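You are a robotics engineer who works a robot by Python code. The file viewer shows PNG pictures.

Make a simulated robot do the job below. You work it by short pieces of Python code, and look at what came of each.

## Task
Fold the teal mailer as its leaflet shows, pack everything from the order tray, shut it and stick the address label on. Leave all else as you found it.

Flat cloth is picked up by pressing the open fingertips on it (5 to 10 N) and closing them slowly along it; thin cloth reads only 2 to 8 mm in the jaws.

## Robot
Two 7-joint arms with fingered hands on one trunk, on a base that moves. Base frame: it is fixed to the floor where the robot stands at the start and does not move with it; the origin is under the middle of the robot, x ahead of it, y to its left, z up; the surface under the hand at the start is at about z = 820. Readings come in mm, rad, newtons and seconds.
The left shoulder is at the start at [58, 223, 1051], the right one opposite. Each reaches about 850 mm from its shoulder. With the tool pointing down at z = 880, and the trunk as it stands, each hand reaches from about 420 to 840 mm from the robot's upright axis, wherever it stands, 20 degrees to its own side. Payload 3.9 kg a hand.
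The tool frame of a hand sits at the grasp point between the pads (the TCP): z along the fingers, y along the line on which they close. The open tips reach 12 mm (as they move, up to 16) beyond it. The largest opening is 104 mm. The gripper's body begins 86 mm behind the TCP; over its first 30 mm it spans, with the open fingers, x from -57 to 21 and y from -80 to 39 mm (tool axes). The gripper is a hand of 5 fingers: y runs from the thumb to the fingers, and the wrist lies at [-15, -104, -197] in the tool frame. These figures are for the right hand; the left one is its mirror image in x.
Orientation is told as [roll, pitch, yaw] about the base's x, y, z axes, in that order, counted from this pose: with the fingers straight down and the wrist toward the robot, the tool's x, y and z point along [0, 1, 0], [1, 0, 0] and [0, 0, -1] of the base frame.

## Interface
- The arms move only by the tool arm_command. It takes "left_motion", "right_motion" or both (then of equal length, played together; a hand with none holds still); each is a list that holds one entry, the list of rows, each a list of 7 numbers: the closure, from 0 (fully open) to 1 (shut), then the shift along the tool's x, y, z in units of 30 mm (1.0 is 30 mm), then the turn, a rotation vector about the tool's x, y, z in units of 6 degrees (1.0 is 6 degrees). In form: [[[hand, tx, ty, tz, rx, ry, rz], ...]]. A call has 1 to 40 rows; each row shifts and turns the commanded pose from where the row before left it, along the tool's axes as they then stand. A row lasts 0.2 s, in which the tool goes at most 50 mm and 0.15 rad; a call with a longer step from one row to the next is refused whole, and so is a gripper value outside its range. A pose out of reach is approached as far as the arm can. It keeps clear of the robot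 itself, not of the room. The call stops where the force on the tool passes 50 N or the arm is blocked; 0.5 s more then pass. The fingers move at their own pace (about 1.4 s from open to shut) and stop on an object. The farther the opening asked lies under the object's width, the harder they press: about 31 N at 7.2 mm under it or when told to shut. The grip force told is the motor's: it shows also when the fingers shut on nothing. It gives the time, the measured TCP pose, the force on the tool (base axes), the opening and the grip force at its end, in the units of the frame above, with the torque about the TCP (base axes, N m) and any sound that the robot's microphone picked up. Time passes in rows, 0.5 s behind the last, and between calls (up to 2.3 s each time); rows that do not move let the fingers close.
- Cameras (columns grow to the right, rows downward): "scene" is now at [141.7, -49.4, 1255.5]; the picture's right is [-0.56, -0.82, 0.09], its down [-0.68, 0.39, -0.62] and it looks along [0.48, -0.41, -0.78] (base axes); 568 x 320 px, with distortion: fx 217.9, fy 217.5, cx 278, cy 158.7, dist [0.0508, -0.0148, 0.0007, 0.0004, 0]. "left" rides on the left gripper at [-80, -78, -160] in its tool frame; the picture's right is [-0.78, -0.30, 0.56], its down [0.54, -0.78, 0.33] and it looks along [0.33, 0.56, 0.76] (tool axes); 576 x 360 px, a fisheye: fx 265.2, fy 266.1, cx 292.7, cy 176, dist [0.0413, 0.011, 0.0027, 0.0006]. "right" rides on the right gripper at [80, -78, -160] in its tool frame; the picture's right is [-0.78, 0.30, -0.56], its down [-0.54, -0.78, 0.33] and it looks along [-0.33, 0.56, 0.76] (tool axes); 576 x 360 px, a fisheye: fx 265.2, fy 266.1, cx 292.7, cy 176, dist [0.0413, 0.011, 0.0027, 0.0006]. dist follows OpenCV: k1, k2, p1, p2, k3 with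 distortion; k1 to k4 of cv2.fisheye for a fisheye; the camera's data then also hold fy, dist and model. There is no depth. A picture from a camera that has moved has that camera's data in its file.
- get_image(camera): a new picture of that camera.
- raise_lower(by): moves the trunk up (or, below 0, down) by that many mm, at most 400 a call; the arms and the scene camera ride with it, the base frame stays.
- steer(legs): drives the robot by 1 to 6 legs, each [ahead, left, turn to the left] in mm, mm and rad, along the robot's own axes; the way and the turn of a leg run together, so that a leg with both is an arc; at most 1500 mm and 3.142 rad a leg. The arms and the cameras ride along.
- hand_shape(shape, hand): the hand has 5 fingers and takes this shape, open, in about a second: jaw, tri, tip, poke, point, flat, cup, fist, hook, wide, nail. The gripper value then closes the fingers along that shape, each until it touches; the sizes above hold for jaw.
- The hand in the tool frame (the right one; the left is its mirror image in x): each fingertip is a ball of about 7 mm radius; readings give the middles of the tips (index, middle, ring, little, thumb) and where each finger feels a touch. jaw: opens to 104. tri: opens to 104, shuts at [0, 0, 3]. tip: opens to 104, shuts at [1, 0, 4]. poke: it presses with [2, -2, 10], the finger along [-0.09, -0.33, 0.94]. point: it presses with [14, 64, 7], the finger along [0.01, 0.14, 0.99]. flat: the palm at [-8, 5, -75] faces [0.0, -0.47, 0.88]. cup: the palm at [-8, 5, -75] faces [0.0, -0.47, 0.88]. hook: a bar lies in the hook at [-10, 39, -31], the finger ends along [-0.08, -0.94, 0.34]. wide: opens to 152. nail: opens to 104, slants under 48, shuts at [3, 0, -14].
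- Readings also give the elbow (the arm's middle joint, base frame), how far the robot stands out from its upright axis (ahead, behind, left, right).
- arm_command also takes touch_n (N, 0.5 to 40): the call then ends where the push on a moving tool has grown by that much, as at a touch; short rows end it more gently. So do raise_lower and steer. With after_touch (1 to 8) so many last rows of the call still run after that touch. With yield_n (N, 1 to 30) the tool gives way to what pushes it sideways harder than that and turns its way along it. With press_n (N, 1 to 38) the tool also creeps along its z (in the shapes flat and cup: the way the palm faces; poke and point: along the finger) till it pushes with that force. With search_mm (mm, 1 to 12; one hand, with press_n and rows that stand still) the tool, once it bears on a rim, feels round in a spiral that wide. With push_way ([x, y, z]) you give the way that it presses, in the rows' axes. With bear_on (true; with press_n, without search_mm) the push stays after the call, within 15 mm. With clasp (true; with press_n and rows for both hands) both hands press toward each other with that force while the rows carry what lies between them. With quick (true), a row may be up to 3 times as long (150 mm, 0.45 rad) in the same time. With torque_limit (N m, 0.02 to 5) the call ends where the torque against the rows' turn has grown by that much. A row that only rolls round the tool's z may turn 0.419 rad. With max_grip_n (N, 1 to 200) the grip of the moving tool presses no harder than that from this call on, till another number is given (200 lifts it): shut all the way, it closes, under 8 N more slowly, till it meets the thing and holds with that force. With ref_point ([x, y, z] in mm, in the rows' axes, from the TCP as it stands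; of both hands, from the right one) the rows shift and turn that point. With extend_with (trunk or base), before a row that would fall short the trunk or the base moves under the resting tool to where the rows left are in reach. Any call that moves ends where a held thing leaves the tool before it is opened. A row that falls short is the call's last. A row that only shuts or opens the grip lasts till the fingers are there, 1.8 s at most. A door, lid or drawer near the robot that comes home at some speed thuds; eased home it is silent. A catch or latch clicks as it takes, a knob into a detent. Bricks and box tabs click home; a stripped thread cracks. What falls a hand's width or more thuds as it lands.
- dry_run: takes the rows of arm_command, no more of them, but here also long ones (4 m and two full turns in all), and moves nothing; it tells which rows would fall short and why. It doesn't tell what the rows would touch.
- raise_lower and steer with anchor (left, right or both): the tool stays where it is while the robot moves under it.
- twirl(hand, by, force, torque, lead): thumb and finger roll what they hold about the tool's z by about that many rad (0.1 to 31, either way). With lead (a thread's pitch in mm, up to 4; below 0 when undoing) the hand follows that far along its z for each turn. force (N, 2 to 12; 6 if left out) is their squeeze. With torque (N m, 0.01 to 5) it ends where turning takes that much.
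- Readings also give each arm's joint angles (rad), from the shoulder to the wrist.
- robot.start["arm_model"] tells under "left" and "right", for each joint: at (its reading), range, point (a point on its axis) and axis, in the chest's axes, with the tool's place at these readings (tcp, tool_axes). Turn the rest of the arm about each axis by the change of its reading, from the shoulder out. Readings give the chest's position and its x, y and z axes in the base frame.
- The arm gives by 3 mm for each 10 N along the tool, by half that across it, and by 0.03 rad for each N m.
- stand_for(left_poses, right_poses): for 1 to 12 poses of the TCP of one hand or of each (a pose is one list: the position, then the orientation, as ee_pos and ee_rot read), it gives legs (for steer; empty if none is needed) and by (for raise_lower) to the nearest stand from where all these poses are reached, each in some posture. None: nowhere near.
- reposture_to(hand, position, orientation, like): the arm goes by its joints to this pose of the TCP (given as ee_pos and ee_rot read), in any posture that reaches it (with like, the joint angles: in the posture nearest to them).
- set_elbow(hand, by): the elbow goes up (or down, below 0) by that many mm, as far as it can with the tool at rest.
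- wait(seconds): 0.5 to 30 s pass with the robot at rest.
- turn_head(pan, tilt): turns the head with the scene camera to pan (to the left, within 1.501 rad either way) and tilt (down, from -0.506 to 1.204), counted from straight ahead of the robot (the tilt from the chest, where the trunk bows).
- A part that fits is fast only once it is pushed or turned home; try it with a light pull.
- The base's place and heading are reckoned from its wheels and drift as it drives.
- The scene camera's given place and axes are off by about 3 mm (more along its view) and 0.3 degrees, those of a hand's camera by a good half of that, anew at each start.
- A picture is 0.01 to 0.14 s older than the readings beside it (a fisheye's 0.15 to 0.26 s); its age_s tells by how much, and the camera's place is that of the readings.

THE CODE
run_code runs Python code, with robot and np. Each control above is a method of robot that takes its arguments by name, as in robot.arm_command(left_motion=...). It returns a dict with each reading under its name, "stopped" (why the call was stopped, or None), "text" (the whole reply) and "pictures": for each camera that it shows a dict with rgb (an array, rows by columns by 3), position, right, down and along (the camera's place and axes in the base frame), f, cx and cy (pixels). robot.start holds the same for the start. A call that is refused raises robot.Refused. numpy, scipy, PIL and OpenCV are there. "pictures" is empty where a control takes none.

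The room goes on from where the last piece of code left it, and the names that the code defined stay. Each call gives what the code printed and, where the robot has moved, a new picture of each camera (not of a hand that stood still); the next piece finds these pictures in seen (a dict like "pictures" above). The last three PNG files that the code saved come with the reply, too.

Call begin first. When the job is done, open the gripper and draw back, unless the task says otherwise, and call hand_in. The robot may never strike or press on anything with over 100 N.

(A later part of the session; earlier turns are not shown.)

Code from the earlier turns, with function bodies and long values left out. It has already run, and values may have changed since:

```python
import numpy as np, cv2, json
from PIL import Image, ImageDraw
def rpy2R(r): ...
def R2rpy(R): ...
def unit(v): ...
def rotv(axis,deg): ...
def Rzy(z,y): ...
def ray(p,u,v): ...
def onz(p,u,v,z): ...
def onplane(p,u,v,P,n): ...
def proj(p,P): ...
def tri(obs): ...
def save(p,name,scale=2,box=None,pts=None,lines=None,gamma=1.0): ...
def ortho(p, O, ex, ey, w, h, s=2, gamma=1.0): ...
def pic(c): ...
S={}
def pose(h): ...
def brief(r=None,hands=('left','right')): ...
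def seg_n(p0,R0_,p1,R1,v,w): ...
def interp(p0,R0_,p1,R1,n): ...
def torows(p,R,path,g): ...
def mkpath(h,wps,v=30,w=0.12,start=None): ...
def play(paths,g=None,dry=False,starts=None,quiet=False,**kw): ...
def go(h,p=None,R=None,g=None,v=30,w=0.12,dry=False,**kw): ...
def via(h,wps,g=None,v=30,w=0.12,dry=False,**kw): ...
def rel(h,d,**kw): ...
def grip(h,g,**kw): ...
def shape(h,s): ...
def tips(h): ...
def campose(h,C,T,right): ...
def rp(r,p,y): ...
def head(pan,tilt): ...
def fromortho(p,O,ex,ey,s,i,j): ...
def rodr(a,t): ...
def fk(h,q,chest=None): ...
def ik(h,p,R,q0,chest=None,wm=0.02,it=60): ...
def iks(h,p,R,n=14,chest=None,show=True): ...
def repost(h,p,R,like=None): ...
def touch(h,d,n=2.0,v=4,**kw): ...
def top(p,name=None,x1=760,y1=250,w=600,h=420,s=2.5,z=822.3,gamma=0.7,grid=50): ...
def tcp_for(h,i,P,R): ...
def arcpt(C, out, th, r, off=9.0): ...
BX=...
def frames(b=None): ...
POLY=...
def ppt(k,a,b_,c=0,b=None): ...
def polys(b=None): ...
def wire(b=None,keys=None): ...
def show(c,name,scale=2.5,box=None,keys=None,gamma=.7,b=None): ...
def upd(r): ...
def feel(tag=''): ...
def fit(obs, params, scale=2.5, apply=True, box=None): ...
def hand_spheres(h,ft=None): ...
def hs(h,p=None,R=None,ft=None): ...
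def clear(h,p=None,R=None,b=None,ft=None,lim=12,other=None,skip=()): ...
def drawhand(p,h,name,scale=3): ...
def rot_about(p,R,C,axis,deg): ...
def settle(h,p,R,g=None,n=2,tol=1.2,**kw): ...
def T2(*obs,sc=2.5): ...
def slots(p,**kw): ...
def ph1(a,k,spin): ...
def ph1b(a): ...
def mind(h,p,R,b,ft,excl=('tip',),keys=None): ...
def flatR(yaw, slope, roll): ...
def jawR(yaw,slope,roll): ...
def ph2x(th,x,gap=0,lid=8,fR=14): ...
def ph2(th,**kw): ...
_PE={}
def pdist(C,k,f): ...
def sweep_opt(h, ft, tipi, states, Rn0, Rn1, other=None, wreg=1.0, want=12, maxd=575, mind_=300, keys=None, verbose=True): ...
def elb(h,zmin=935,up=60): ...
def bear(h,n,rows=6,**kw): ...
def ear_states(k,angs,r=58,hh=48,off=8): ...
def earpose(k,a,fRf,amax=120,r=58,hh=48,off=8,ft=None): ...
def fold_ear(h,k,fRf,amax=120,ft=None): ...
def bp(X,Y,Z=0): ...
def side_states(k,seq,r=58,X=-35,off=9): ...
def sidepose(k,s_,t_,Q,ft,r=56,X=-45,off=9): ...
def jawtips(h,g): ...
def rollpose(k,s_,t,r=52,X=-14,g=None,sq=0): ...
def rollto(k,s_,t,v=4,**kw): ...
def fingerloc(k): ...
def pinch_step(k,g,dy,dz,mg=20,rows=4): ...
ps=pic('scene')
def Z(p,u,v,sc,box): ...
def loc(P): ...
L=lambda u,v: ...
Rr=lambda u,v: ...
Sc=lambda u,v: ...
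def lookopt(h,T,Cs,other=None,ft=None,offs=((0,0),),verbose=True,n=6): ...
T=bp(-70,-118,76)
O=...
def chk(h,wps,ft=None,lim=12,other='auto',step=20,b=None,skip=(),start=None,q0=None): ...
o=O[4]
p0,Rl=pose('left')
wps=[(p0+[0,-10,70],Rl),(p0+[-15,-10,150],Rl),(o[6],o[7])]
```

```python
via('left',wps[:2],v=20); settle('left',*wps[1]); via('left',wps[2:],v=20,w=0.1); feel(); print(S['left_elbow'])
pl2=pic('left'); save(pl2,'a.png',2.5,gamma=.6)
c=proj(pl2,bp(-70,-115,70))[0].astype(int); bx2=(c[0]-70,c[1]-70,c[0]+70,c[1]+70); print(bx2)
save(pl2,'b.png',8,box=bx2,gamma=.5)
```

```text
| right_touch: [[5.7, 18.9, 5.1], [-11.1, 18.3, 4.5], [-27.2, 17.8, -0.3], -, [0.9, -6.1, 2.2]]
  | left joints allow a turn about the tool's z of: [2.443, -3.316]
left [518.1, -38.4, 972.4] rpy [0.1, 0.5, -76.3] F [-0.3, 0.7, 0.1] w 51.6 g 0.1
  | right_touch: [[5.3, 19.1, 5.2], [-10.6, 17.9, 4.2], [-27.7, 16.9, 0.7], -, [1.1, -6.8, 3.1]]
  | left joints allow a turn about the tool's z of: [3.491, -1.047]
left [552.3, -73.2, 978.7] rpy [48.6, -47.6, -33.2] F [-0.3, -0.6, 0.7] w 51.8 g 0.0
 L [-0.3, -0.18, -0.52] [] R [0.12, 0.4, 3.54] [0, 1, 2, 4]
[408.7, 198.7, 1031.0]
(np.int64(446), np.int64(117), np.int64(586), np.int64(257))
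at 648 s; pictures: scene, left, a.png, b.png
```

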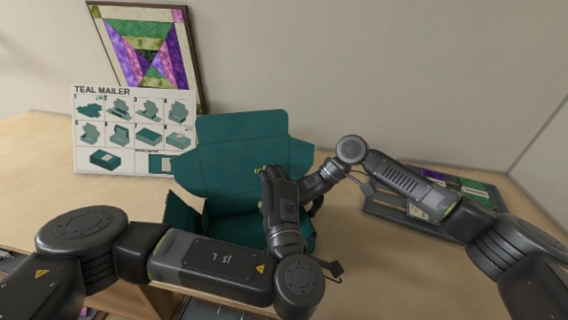

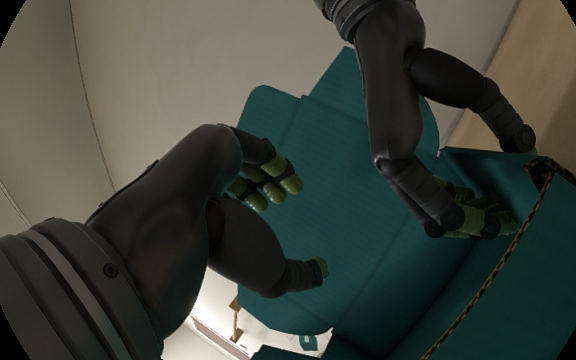

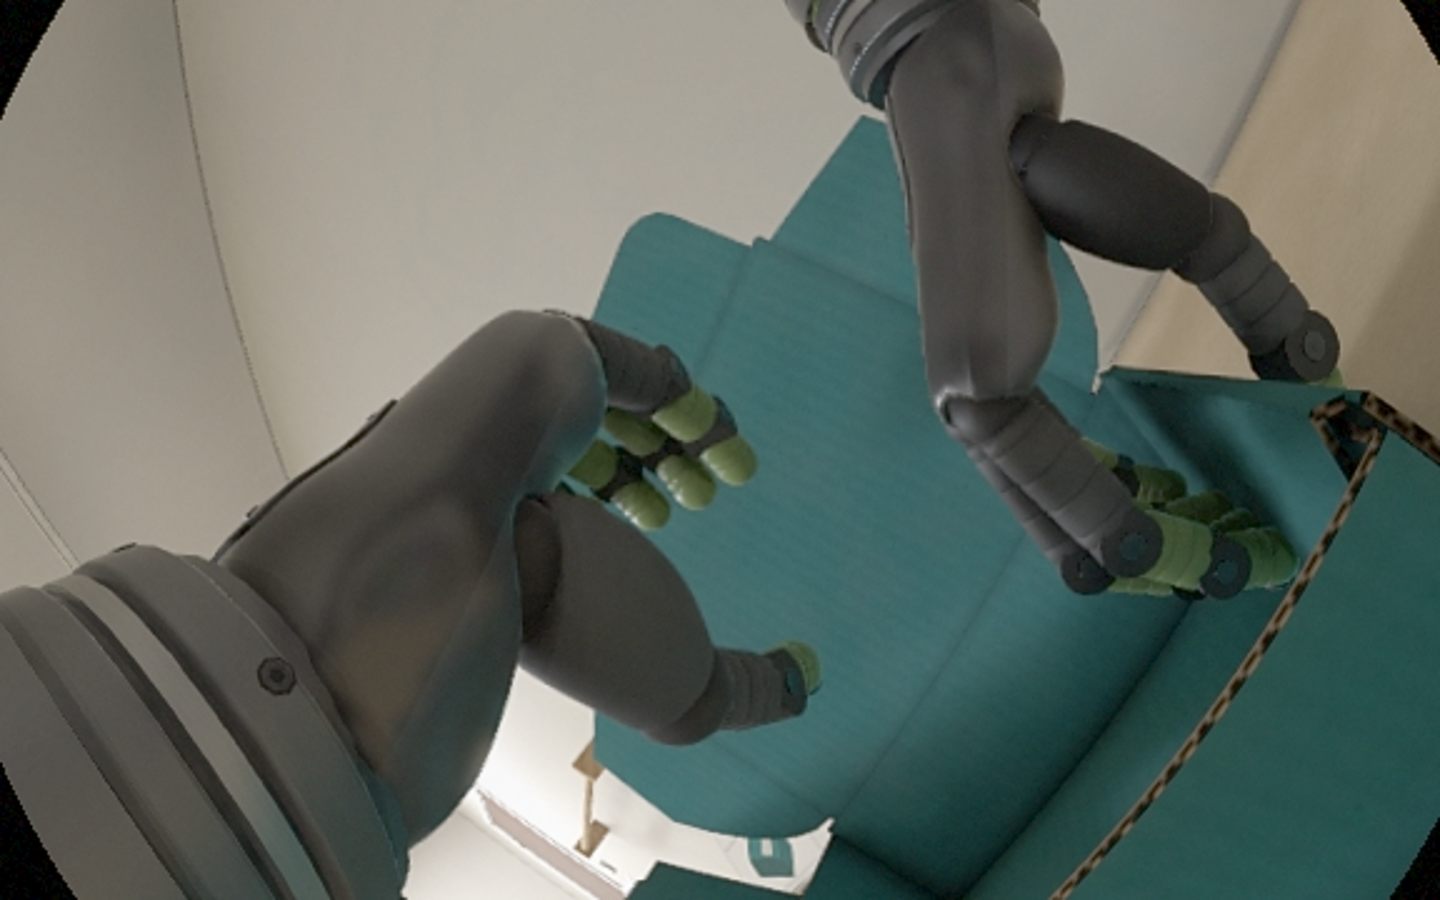

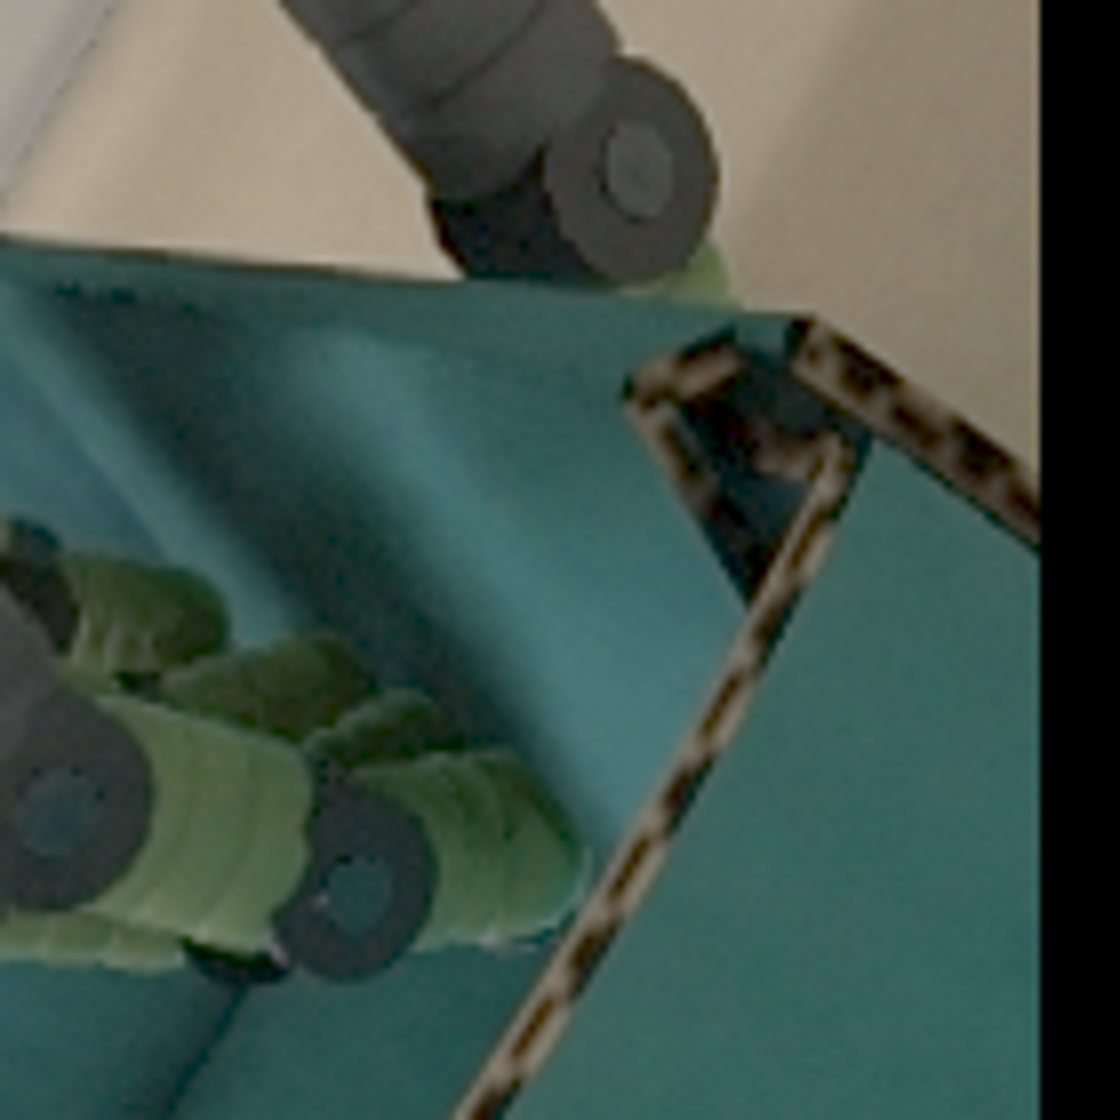

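```python
o,X,Y,Zz=frames()['floor']
im=ortho(pl2,bp(-79,-85,105),-Y,-Zz,55,65,s=16,gamma=.45)
im=Image.fromarray(im); dr=ImageDraw.Draw(im)
for i in range(0,56,5): dr.line([(i*16,0),(i*16,8)],fill=(255,255,0)); dr.text((i*16+2,10),str(-85-i),fill=(255,255,0))
for j in range(0,66,5): dr.line([(0,j*16),(8,j*16)],fill=(255,255,0)); dr.text((10,j*16),str(105-j),fill=(255,255,0))
im.save('a.png'); print(loc(pl2['position']))
show(pl2,'b.png',4,box=(400,100,576,330),keys=['F','SR','tR','iR','eFR','eBR','B'])
```

```text
[-180.2 -104.1  130.3]
at 648 s; pictures: a.png, b.png
```

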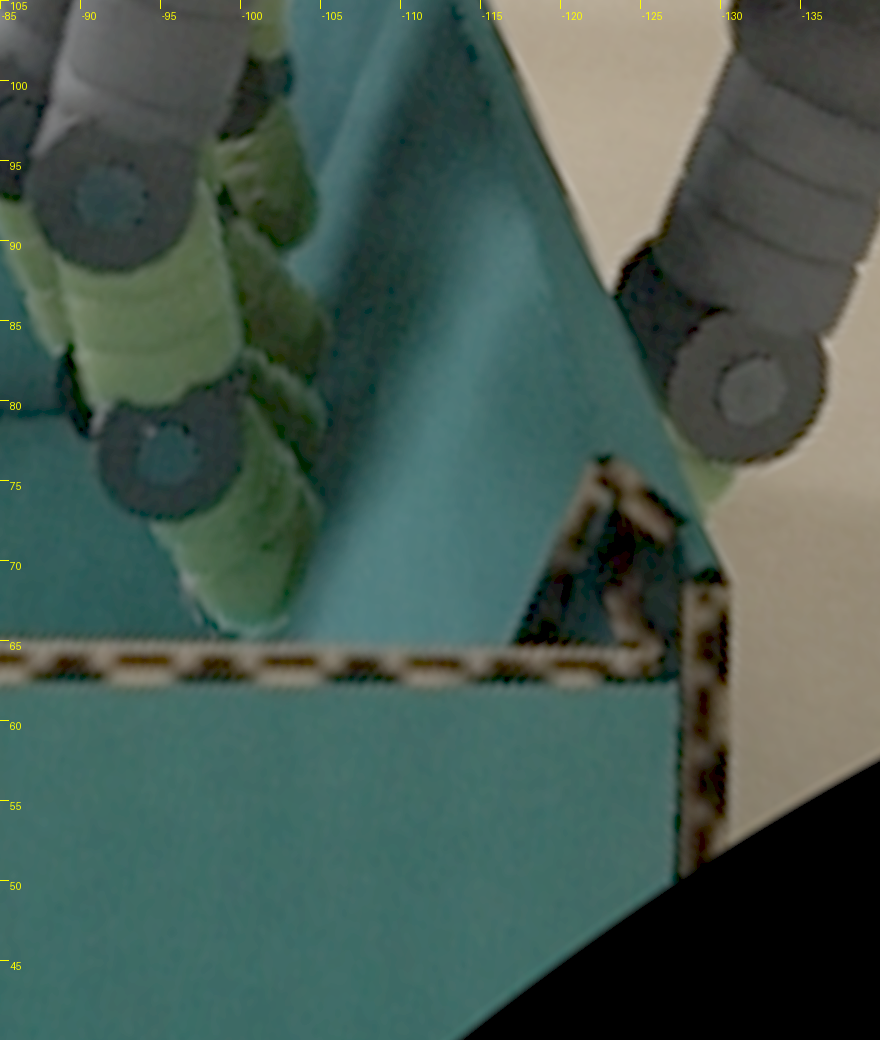

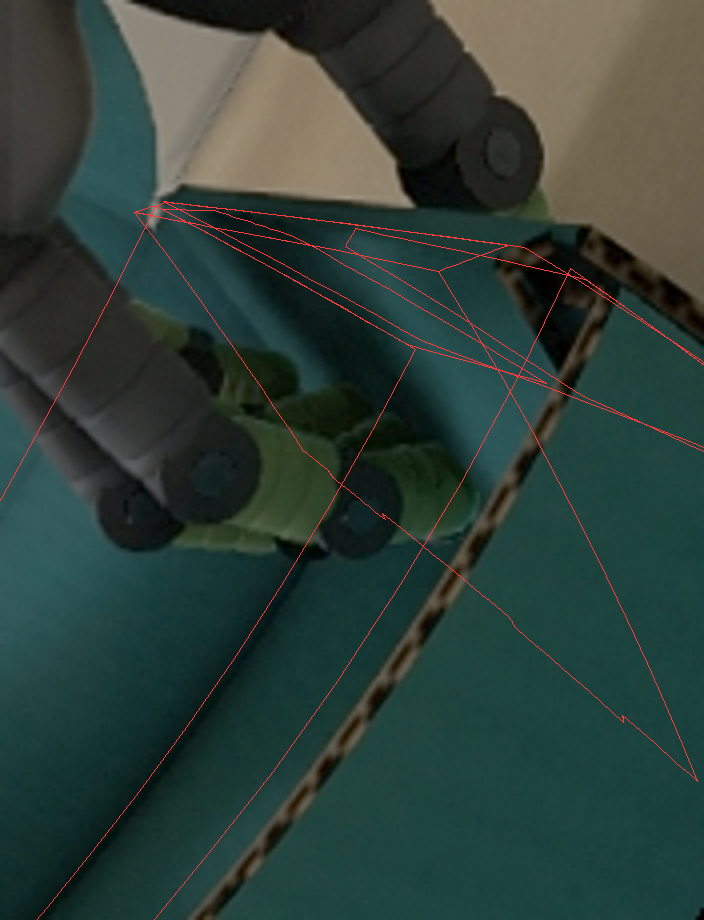

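```python
r=pinch_step('R',1.0,0,0,mg=32,rows=5)
print(S['right_fingertips'])
def xsec(p,name,X0=-79,sg=-1):
    o,X,Y,Zz=frames()['floor']
    im=ortho(p,bp(X0,-85 if sg<0 else 140,105),-Y,-Zz,55,65,s=14,gamma=.45); Image.fromarray(im).save(name)
pl3=pic('left'); xsec(pl3,'a.png')
```

```text
g1.00 w25.0 grip 30.3 L [0.08, -0.21, -0.2] [] R [-0.68, -0.74, 3.91] [0, 1, 2, 4]
     [(27.6, 36.9), (28.1, 38.8), (-4.7, 37.0)]
[[4.7, 21.7, 3.6], [-11.4, 22.3, 1.7], [-27.9, 21.0, -1.7], [-42.9, 22.7, -12.3], [-0.2, -10.5, 1.9]]
at 650 s; pictures: scene, a.png
```

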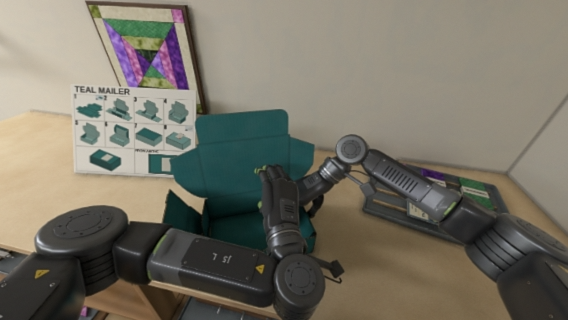

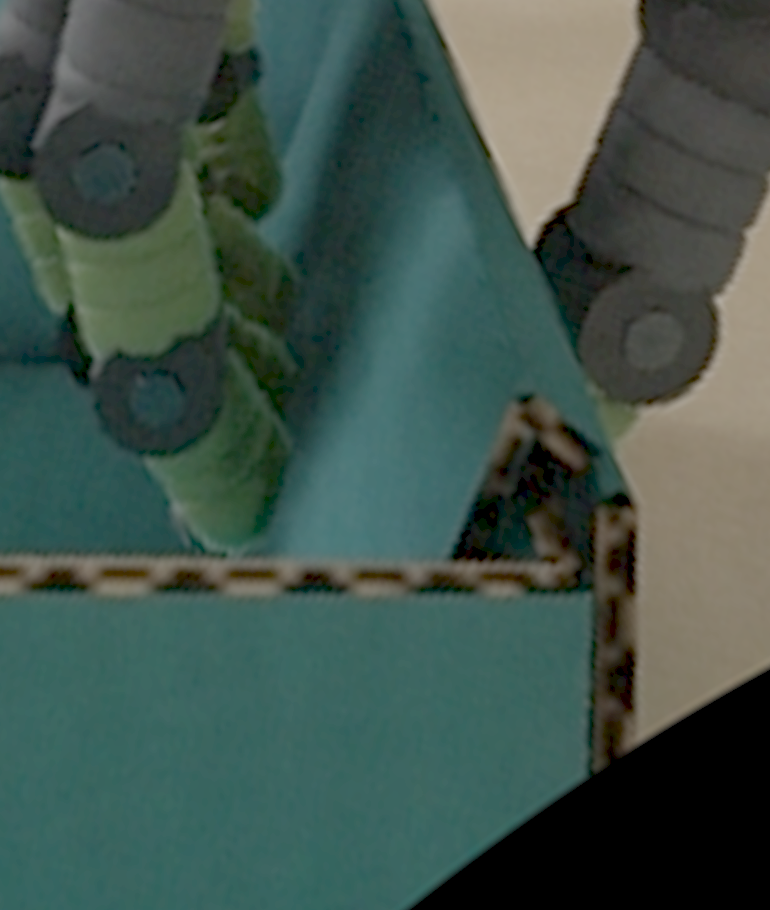

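```python
r=pinch_step('R',1.0,0,0,mg=15,rows=2)
T=bp(0,123,60)
O=lookopt('left',T,[bp(-150,30,150),bp(-120,10,160),bp(-170,0,140),bp(-60,20,190)],other=hs('right'),offs=[(0,0),(30,0),(30,-15),(30,15),(0,-20),(0,20),(35,20)],n=10)
```

```text
g1.00 w25.4 grip 16.3 L [-0.01, 0.12, -0.41] [] R [-0.59, -0.55, 4.63] [0, 1, 2, 4]
     [(29.2, 38.0), (28.9, 38.7), (-4.5, 37.4)]
dq 0.40 d 43 mg 0.20 [400. -34. 972.] 100 (35, 20) [573.  54. 983.] [ 58. -21. -39.] [ 395.  320. 1064.]
dq 0.65 d 28 mg 0.38 [400. -34. 972.] 120 (35, 20) [586.  24. 966.] [ 60.  -3. -49.] [ 404.  300. 1102.]
dq 0.75 d 28 mg 0.30 [400. -34. 972.] 120 (30, 15) [579.  41. 958.] [ 60.   1. -44.] [ 406.  295. 1110.]
dq 0.49 d 43 mg 0.14 [400. -34. 972.] 100 (30, 15) [566.  67. 971.] [ 56. -16. -34.] [ 398.  316. 1073.]
dq 0.62 d 54 mg 0.18 [383. -66. 962.] 120 (35, 20) [564.   5. 975.] [ 66.  -3. -45.] [ 415.  254. 1109.]
dq 0.87 d 32 mg 0.34 [383. -66. 962.] 140 (35, 20) [572. -18. 949.] [ 66.  15. -52.] [ 417.  230. 1128.]
dq 0.40 d 37 mg 0.05 [400. -34. 972.] 80 (35, 20) [554.  84. 990.] [ 52. -37. -27.] [375. 327. 993.]
dq 0.90 d 21 mg 0.51 [400. -34. 972.] 140 (35, 20) [589.  -1. 940.] [ 60.  15. -58.] [ 411.  274. 1120.]
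dq 0.48 d 25 mg 0.08 [432. -51. 982.] 100 (35, 20) [585.  70. 979.] [ 54. -20. -26.] [ 403.  302. 1071.]
dq 0.96 d 20 mg 0.42 [400. -34. 972.] 140 (30, 15) [585.  17. 938.] [ 61.  19. -53.] [ 412.  267. 1126.]
at 652 s; pictures: scene
```

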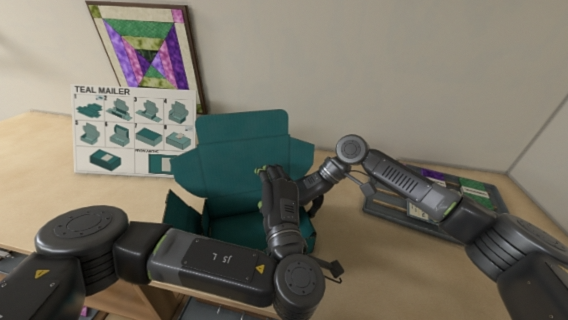

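```python
o=O[4]; chk('left',[(o[6],o[7])])
go('left',o[6],o[7],v=20,w=.1); feel()
pl4=pic('left'); show(pl4,'a.png',2.5,keys=['F','B','eFL','eBL','SL','floor'])
o_,X,Y,Zz=frames()['floor']
im=ortho(pl4,bp(-105,123.5,100),X,-Zz,210,110,s=6,gamma=.45); im=Image.fromarray(im); dr=ImageDraw.Draw(im)
for i in range(5,210,10): dr.line([(i*6,0),(i*6,8)],fill=(255,255,0)); dr.text((i*6+2,10),str(-105+i),fill=(255,255,0))
for j in range(0,110,10): dr.line([(0,j*6),(8,j*6)],fill=(255,255,0)); dr.text((10,j*6),str(100-j),fill=(255,255,0))
im.save('b.png')
```

```text
n 6 ik worst 0.0 margin 0.08 elbow zmin 966 end elbow [389. 246. 968.]
  | right_touch: [[6.4, 18.5, 5.6], [-10.5, 18.2, 2.9], [-28.3, 17.4, 0.8], -, [0.2, -5.7, 2.6]]
  | left joints allow a turn about the tool's z of: [2.618, -1.92]
left [563.4, 4.3, 976.7] rpy [66.2, -3.0, -44.9] F [-0.3, -0.3, 0.1] w 51.8 g 0.1
 L [0.12, 0.23, -0.08] [] R [-0.97, -0.48, 4.64] [0, 1, 2, 4]
at 655 s; pictures: scene, left, a.png, b.png
```

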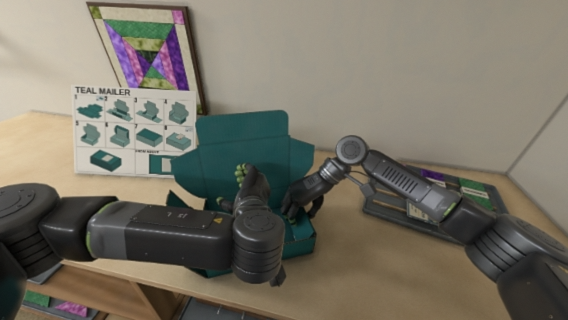

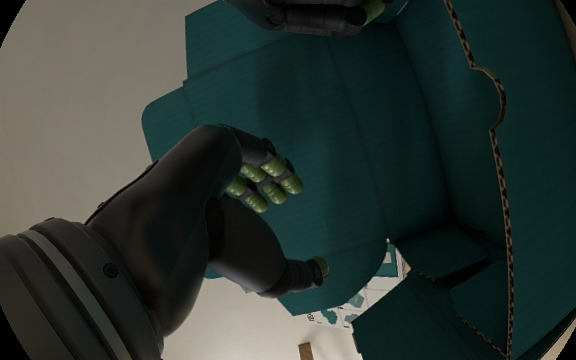

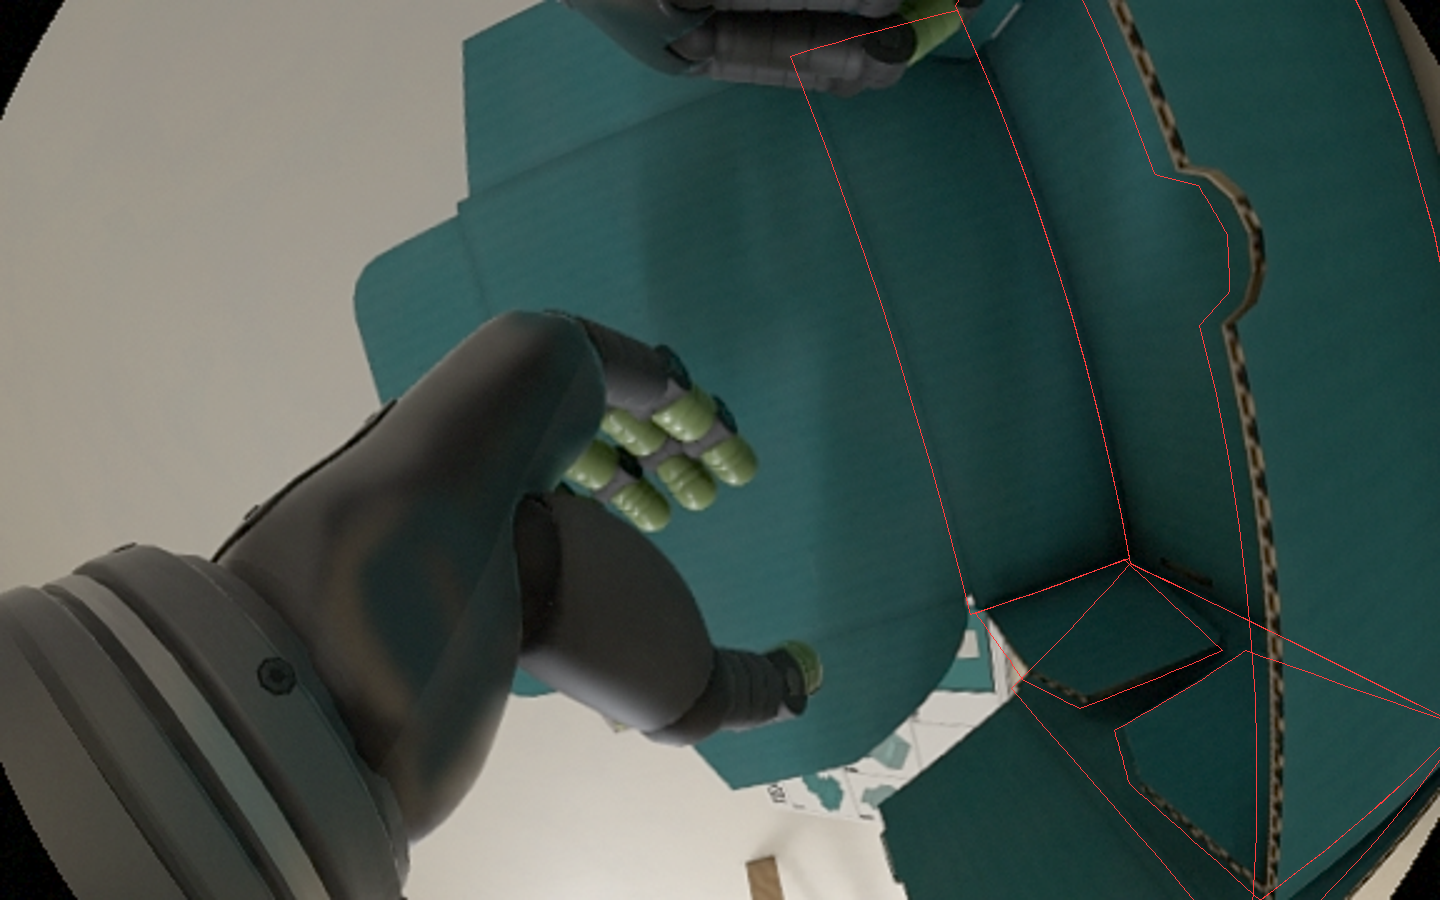

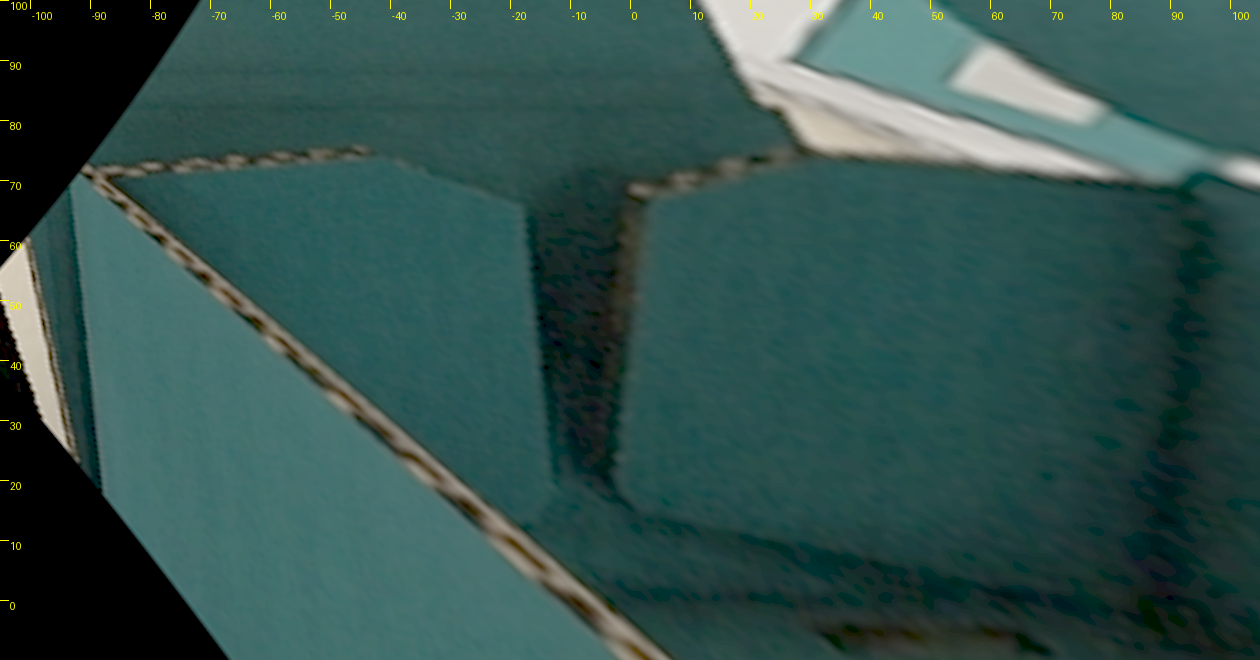

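```python
POLY['eFL']=POLY['eFR']=POLY['eBL']=POLY['eBR']=[(0,1),(77,8),(77,62),(53,72),(0,72)]; _PE.clear()
BX.update(F=85,B=85)
Rl=rp(0,0,BX['yaw']); ft=jawtips('left',0.29)
ph=bp(-3,128,76+45)
wps=[(bp(-20,70,190),rp(20,0,-15)),(bp(-15,122,180),Rl),(ph,Rl)]
chk('left',wps,ft=ft)
via('left',wps,g=0.29,v=20,w=.1); settle('left',ph,Rl); feel()
pl5=show('left','a.png',2.5,keys=['F','B','eFL','eBL','SL','floor']); print(S['left_fingertips'],[loc(t) for t in tips('left')])
ps=show('scene','b.png',6,box=(130,150,330,300),keys=['F','B','eFL','eBL','SL','floor'])
```

```text
14 [534.  80. 942.] ik 0 iL:tip3 9
n 15 ik worst 0.0 margin 0.12 elbow zmin 1097 end elbow [ 358.  376. 1171.]
  | right_touch: [[5.8, 18.0, 5.1], [-11.4, 17.0, 4.1], [-27.3, 15.9, 1.2], -, [-0.2, -5.5, 3.0]]
  | left joints allow a turn about the tool's z of: [4.014, -2.094]
left [535.5, 82.1, 940.2] rpy [0.0, 0.0, 6.6] F [-0.3, 1.0, -0.6] w 73.1 g 0.1
 L [-0.11, -0.26, -0.45] [] R [-0.27, -1.57, 4.35] [0, 1, 2, 4]
[[-6.4, 44.3, 3.7], [11.7, 45.0, 4.0], [27.9, 45.1, 1.2], [42.9, 46.3, -12.9], [0.4, -44.6, 3.0]] [array([ 40.7, 121.5, 117.8]), array([ 41.3, 139.6, 117.5]), array([ 41.2, 155.8, 120.3]), array([ 42.3, 170.8, 134.4]), array([-48.3, 127.5, 118.5])]
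at 661 s; pictures: scene, left, a.png, b.png
```

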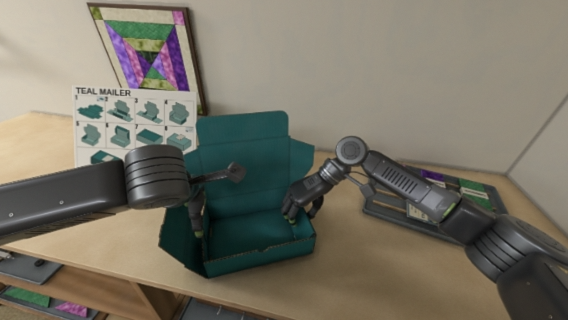

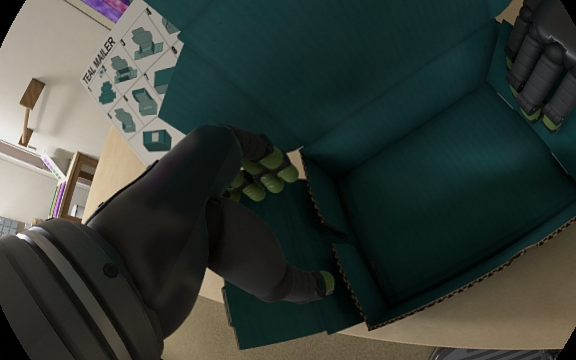

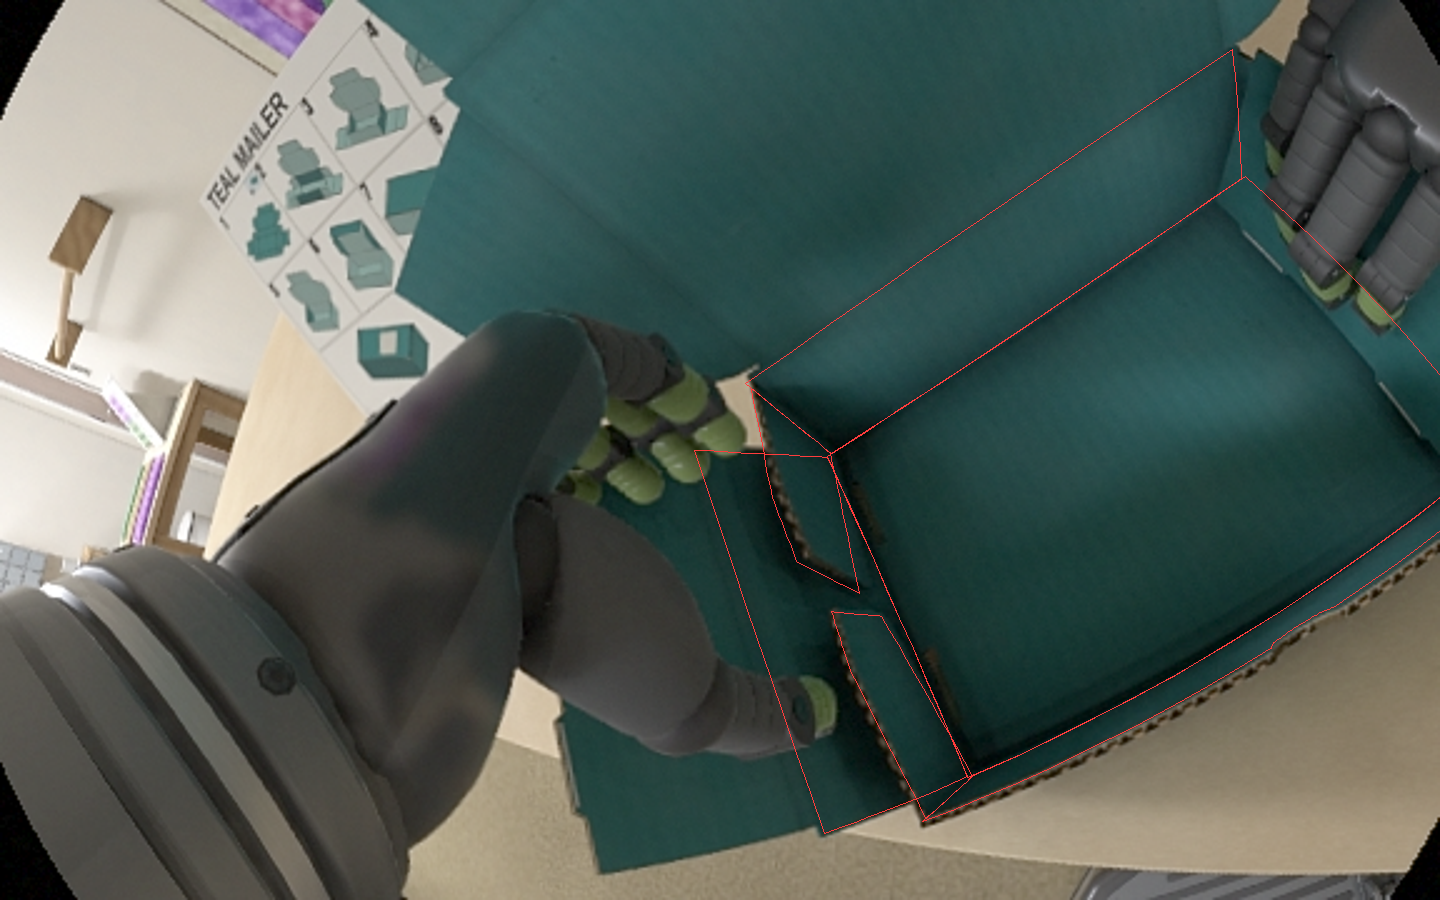

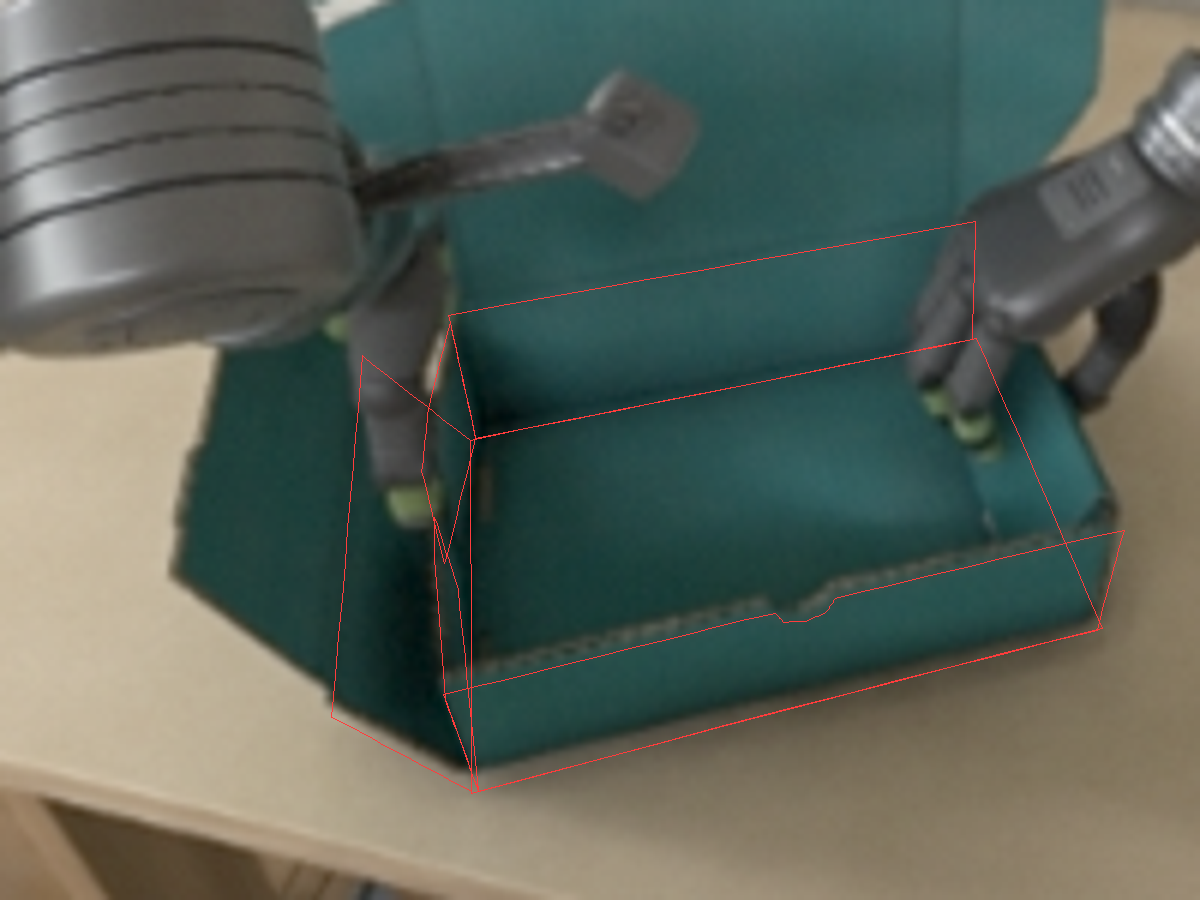

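```python
ft=np.array(S['left_fingertips'])
def twotips(ft,A,B,roll):
    # thumb at A, index at B (same spacing assumed)
    d=unit(B-A); best=None
    Q=rp(roll,0,BX['yaw']); e=unit(Q@(ft[0]-ft[4])); ax=np.cross(e,d); Q=rotv(ax,np.degrees(np.arcsin(np.linalg.norm(ax))))@Q
    return (A+B)/2-Q@((ft[0]+ft[4])/2),Q
pe,Qe=twotips(ft,bp(-48,126,76+7+6),bp(41,128,76+7+6),15)
print(pe,np.degrees(R2rpy(Qe))); chk('left',[(pe+[0,0,15],Qe),(pe,Qe)],ft=ft)
via('left',[(pe+[0,0,15],Qe),(pe,Qe)],v=10,w=.08); settle('left',pe,Qe); feel()
print([loc(t) for t in tips('left')])
pl5=pic('left'); save(pl5,'a.png',6,box=(220,120,420,340),gamma=.5,pts=[t-[0,0,13] for t in tips('left')[[0,4]]])
```

```text
[533.31997635  81.22105037 914.51354176] [14.96140755 -1.56690655 12.09626821]
   0 [533.  80. 936.] ik 0 iL:tip3 8
   1 [533.  81. 930.] ik 0 iL:tip3 8,tip2 11
   2 [533.  81. 915.] ik 0 eFL:tip4 5 | eBL:tip0 5 | iL:tip3 2,tip2 5,f3 9
n 3 ik worst 0.0 margin 0.29 elbow zmin 1137 end elbow [ 388.  314. 1177.]
  | right_touch: [[6.0, 17.2, 5.2], [-11.2, 16.8, 3.2], [-27.2, 15.9, 0.2], -, [0.1, -5.4, 2.4]]
  | left joints allow a turn about the tool's z of: [4.014, -1.92]
left [533.7, 81.7, 913.8] rpy [15.0, -1.5, 12.0] F [-0.6, -1.0, 0.3] w 73.1 g 0.0
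 L [-0.27, 0.13, -0.28] [] R [-0.33, -0.75, 3.96] [0, 1, 2, 4]
[array([ 41.4, 127.6,  89.4]), array([ 40.4, 145.1,  93.7]), array([ 38.9, 160. , 100.6]), array([ 38.6, 170.9, 118. ]), array([-47.7, 125.9,  89. ])]
at 664 s; pictures: scene, left, a.png
```

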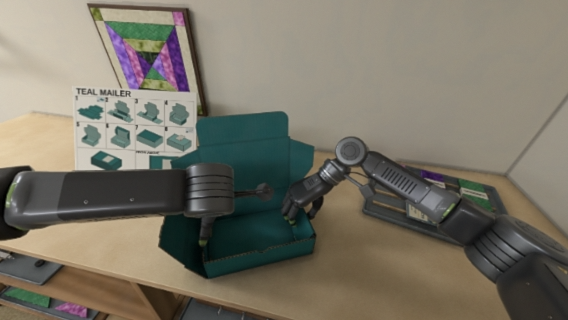

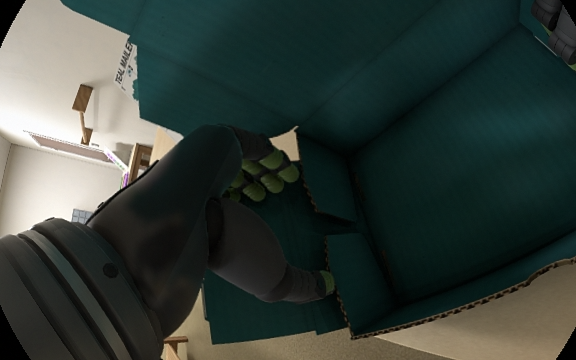

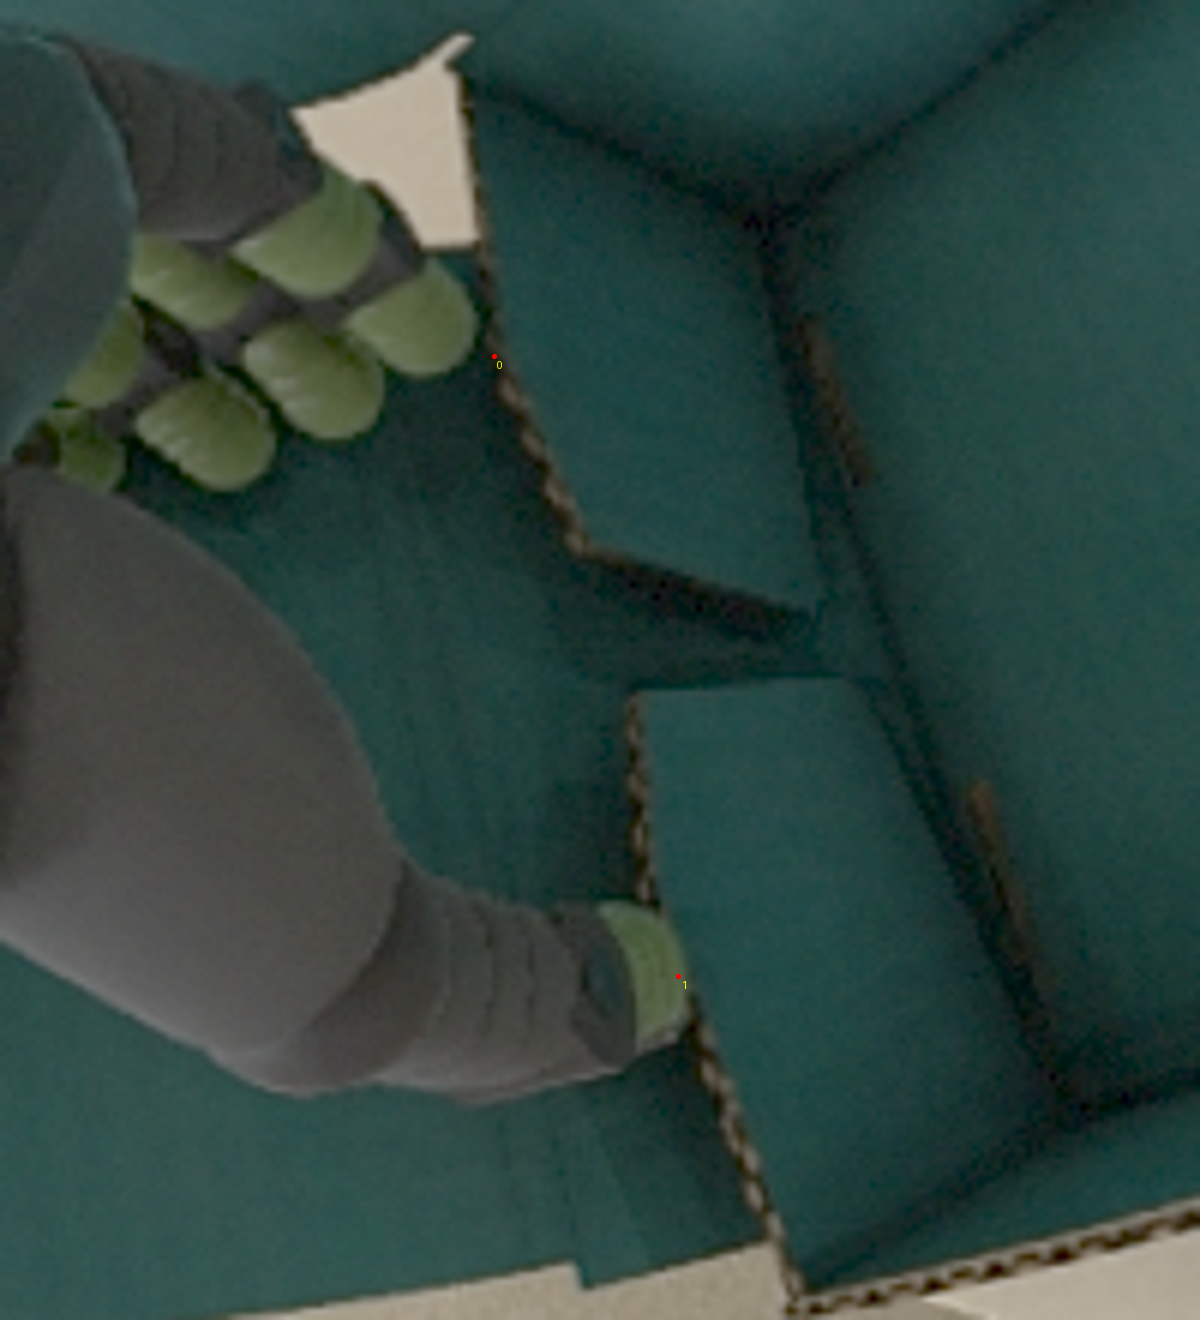

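```python
r=pinch_step('R',1.0,0,1,mg=7,rows=3)
r=touch('left',[0,0,-16],n=7,v=2); feel(); print(S['left_touch'],[loc(t) for t in tips('left')[[0,4]]])
pl5=pic('left'); save(pl5,'a.png',5,box=(220,120,420,340),gamma=.5)
```

```text
g1.00 w26.0 grip 7.1 L [-0.31, 0.51, -0.14] [] R [-0.68, -0.47, 2.16] [0, 1, 2, 4]
     [(29.2, 39.2), (29.7, 39.0), (-5.5, 37.7)]
STOPPED: stopped in row 7 (left hand): the force on the tool changed by as much as was asked; the commanded pose now lies on the row's line, as far along as the tool got
  | left_touch: [-, -, -, -, [-0.8, -49.4, 10.6]]
  | right_touch: [[6.0, 18.0, 4.7], [-10.8, 17.7, 4.6], [-27.9, 16.5, 1.4], -, [-0.2, -6.1, 2.3]]
  | left joints allow a turn about the tool's z of: [4.014, -1.92]
  | stopped in row 7 (left hand): the force on the tool changed by as much as was asked; the commanded pose now lies on the row's line, as far along as the tool got
left [533.9, 81.1, 907.2] rpy [14.7, -2.0, 12.0] F [0.2, -0.7, 0.7] w 73.3 g 0.1
 L [0.0, -0.56, 0.63] [0] R [-0.54, -0.3, 1.2] [0, 1, 2, 4]
[[-10.0, 47.9, 11.0], None, None, None, None] [array([ 41.6, 127.9,  82.1]), array([-47.6, 126.3,  82.1])]
at 668 s; pictures: scene, left, a.png
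```

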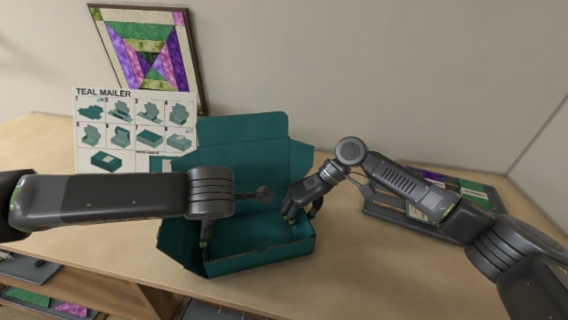

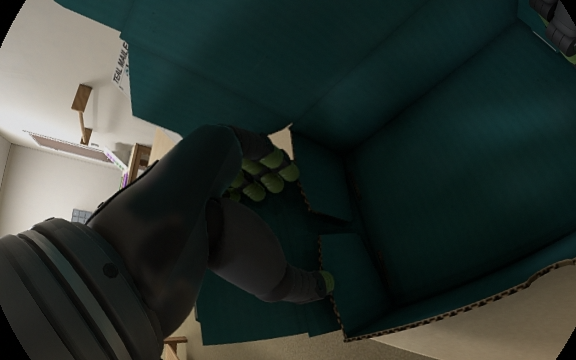

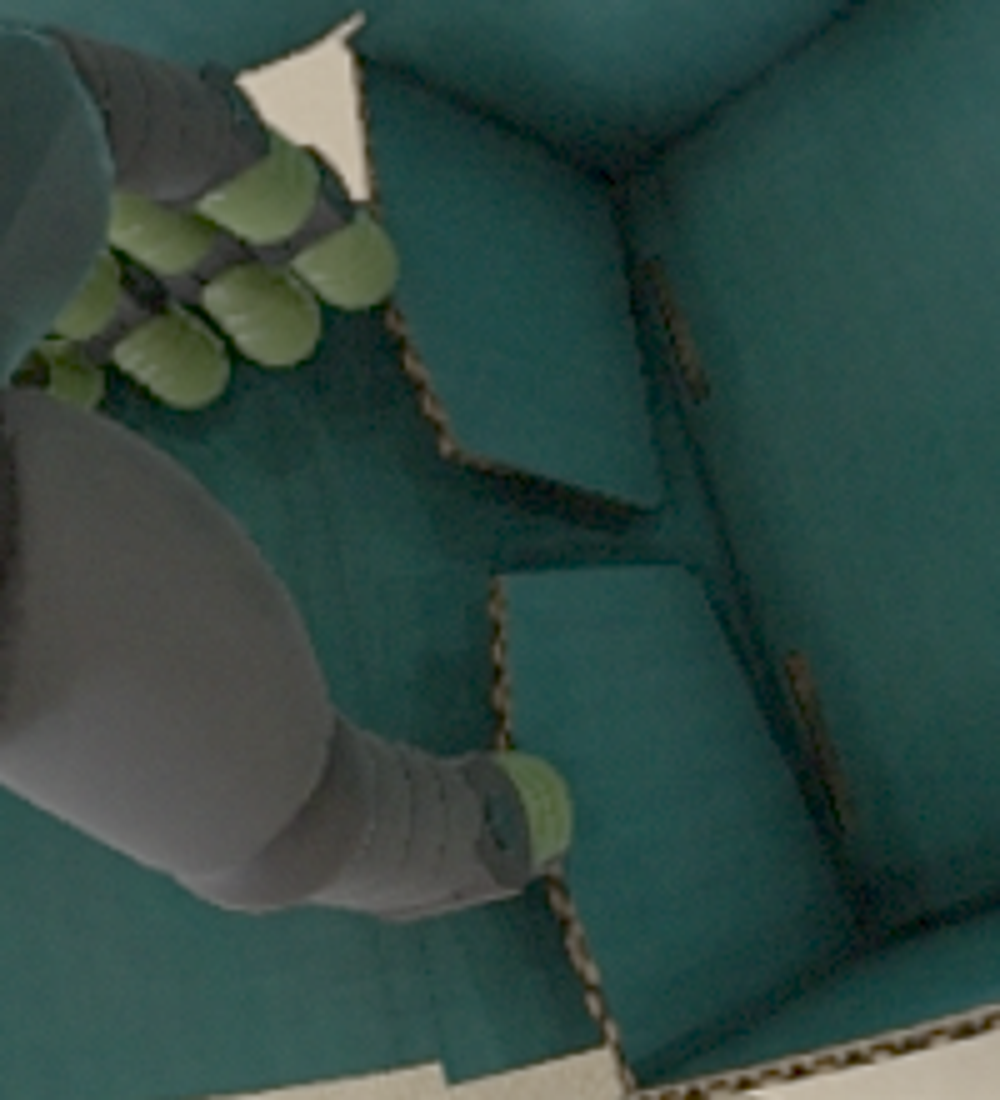

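```python
def st():
    feel(); print('   wL',S['left_width'],'gL',S['left_grasp_force'],'wR',S['right_width'],'gR',S['right_grasp_force'],[loc(t).tolist() for t in tips('left')[[0,4]]])
r=rel('left',[0,0,-3.5],v=1.5,quiet=True); st()
for g in (0.33,0.37,0.41):
    p,R=pose('left'); pa=interp(p,R,p+[0,0,-1.5],R,3)
    r=play({'left':pa},g={'left':g},quiet=True,max_grip_n=15); print(r['stopped']); st()
pl5=pic('left'); save(pl5,'a.png',5,box=(220,120,420,340),gamma=.5)
pr=pic('right'); save(pr,'b.png',6,box=(155,105,335,280),gamma=.55)
```

```text
L [-0.64, -0.13, 8.05] [0, 4] R [0.28, -0.25, 0.9] [0, 1, 2, 4]
   wL 72.9 gL 0.0 wR 26.0 gR 6.9 [[41.0, 128.0, 82.2], [-47.1, 124.6, 80.9]]
stopped in row 3 (left hand): the held thing left the tool; the commanded pose is now the measured one
 L [-0.43, 0.1, 0.6] [] R [0.02, -0.58, 0.66] [0, 1, 2, 4]
   wL 68.6 gL 0.0 wR 25.3 gR 6.9 [[40.7, 125.3, 82.1], [-43.5, 123.9, 81.0]]
None
 L [0.12, -0.68, 1.83] [0] R [-0.22, -0.28, 0.49] [0, 1, 2, 4]
   wL 65.2 gL 0.0 wR 25.8 gR 6.9 [[40.0, 125.3, 81.6], [-41.8, 123.7, 80.2]]
None
 L [-1.59, -1.13, 6.23] [0, 4] R [-0.1, -0.25, 0.34] [0, 1, 2, 4]
   wL 62.5 gL 0.0 wR 23.7 gR 6.5 [[35.0, 126.2, 81.3], [-43.6, 124.3, 79.3]]
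at 674 s; pictures: scene, left, a.png, b.png
```

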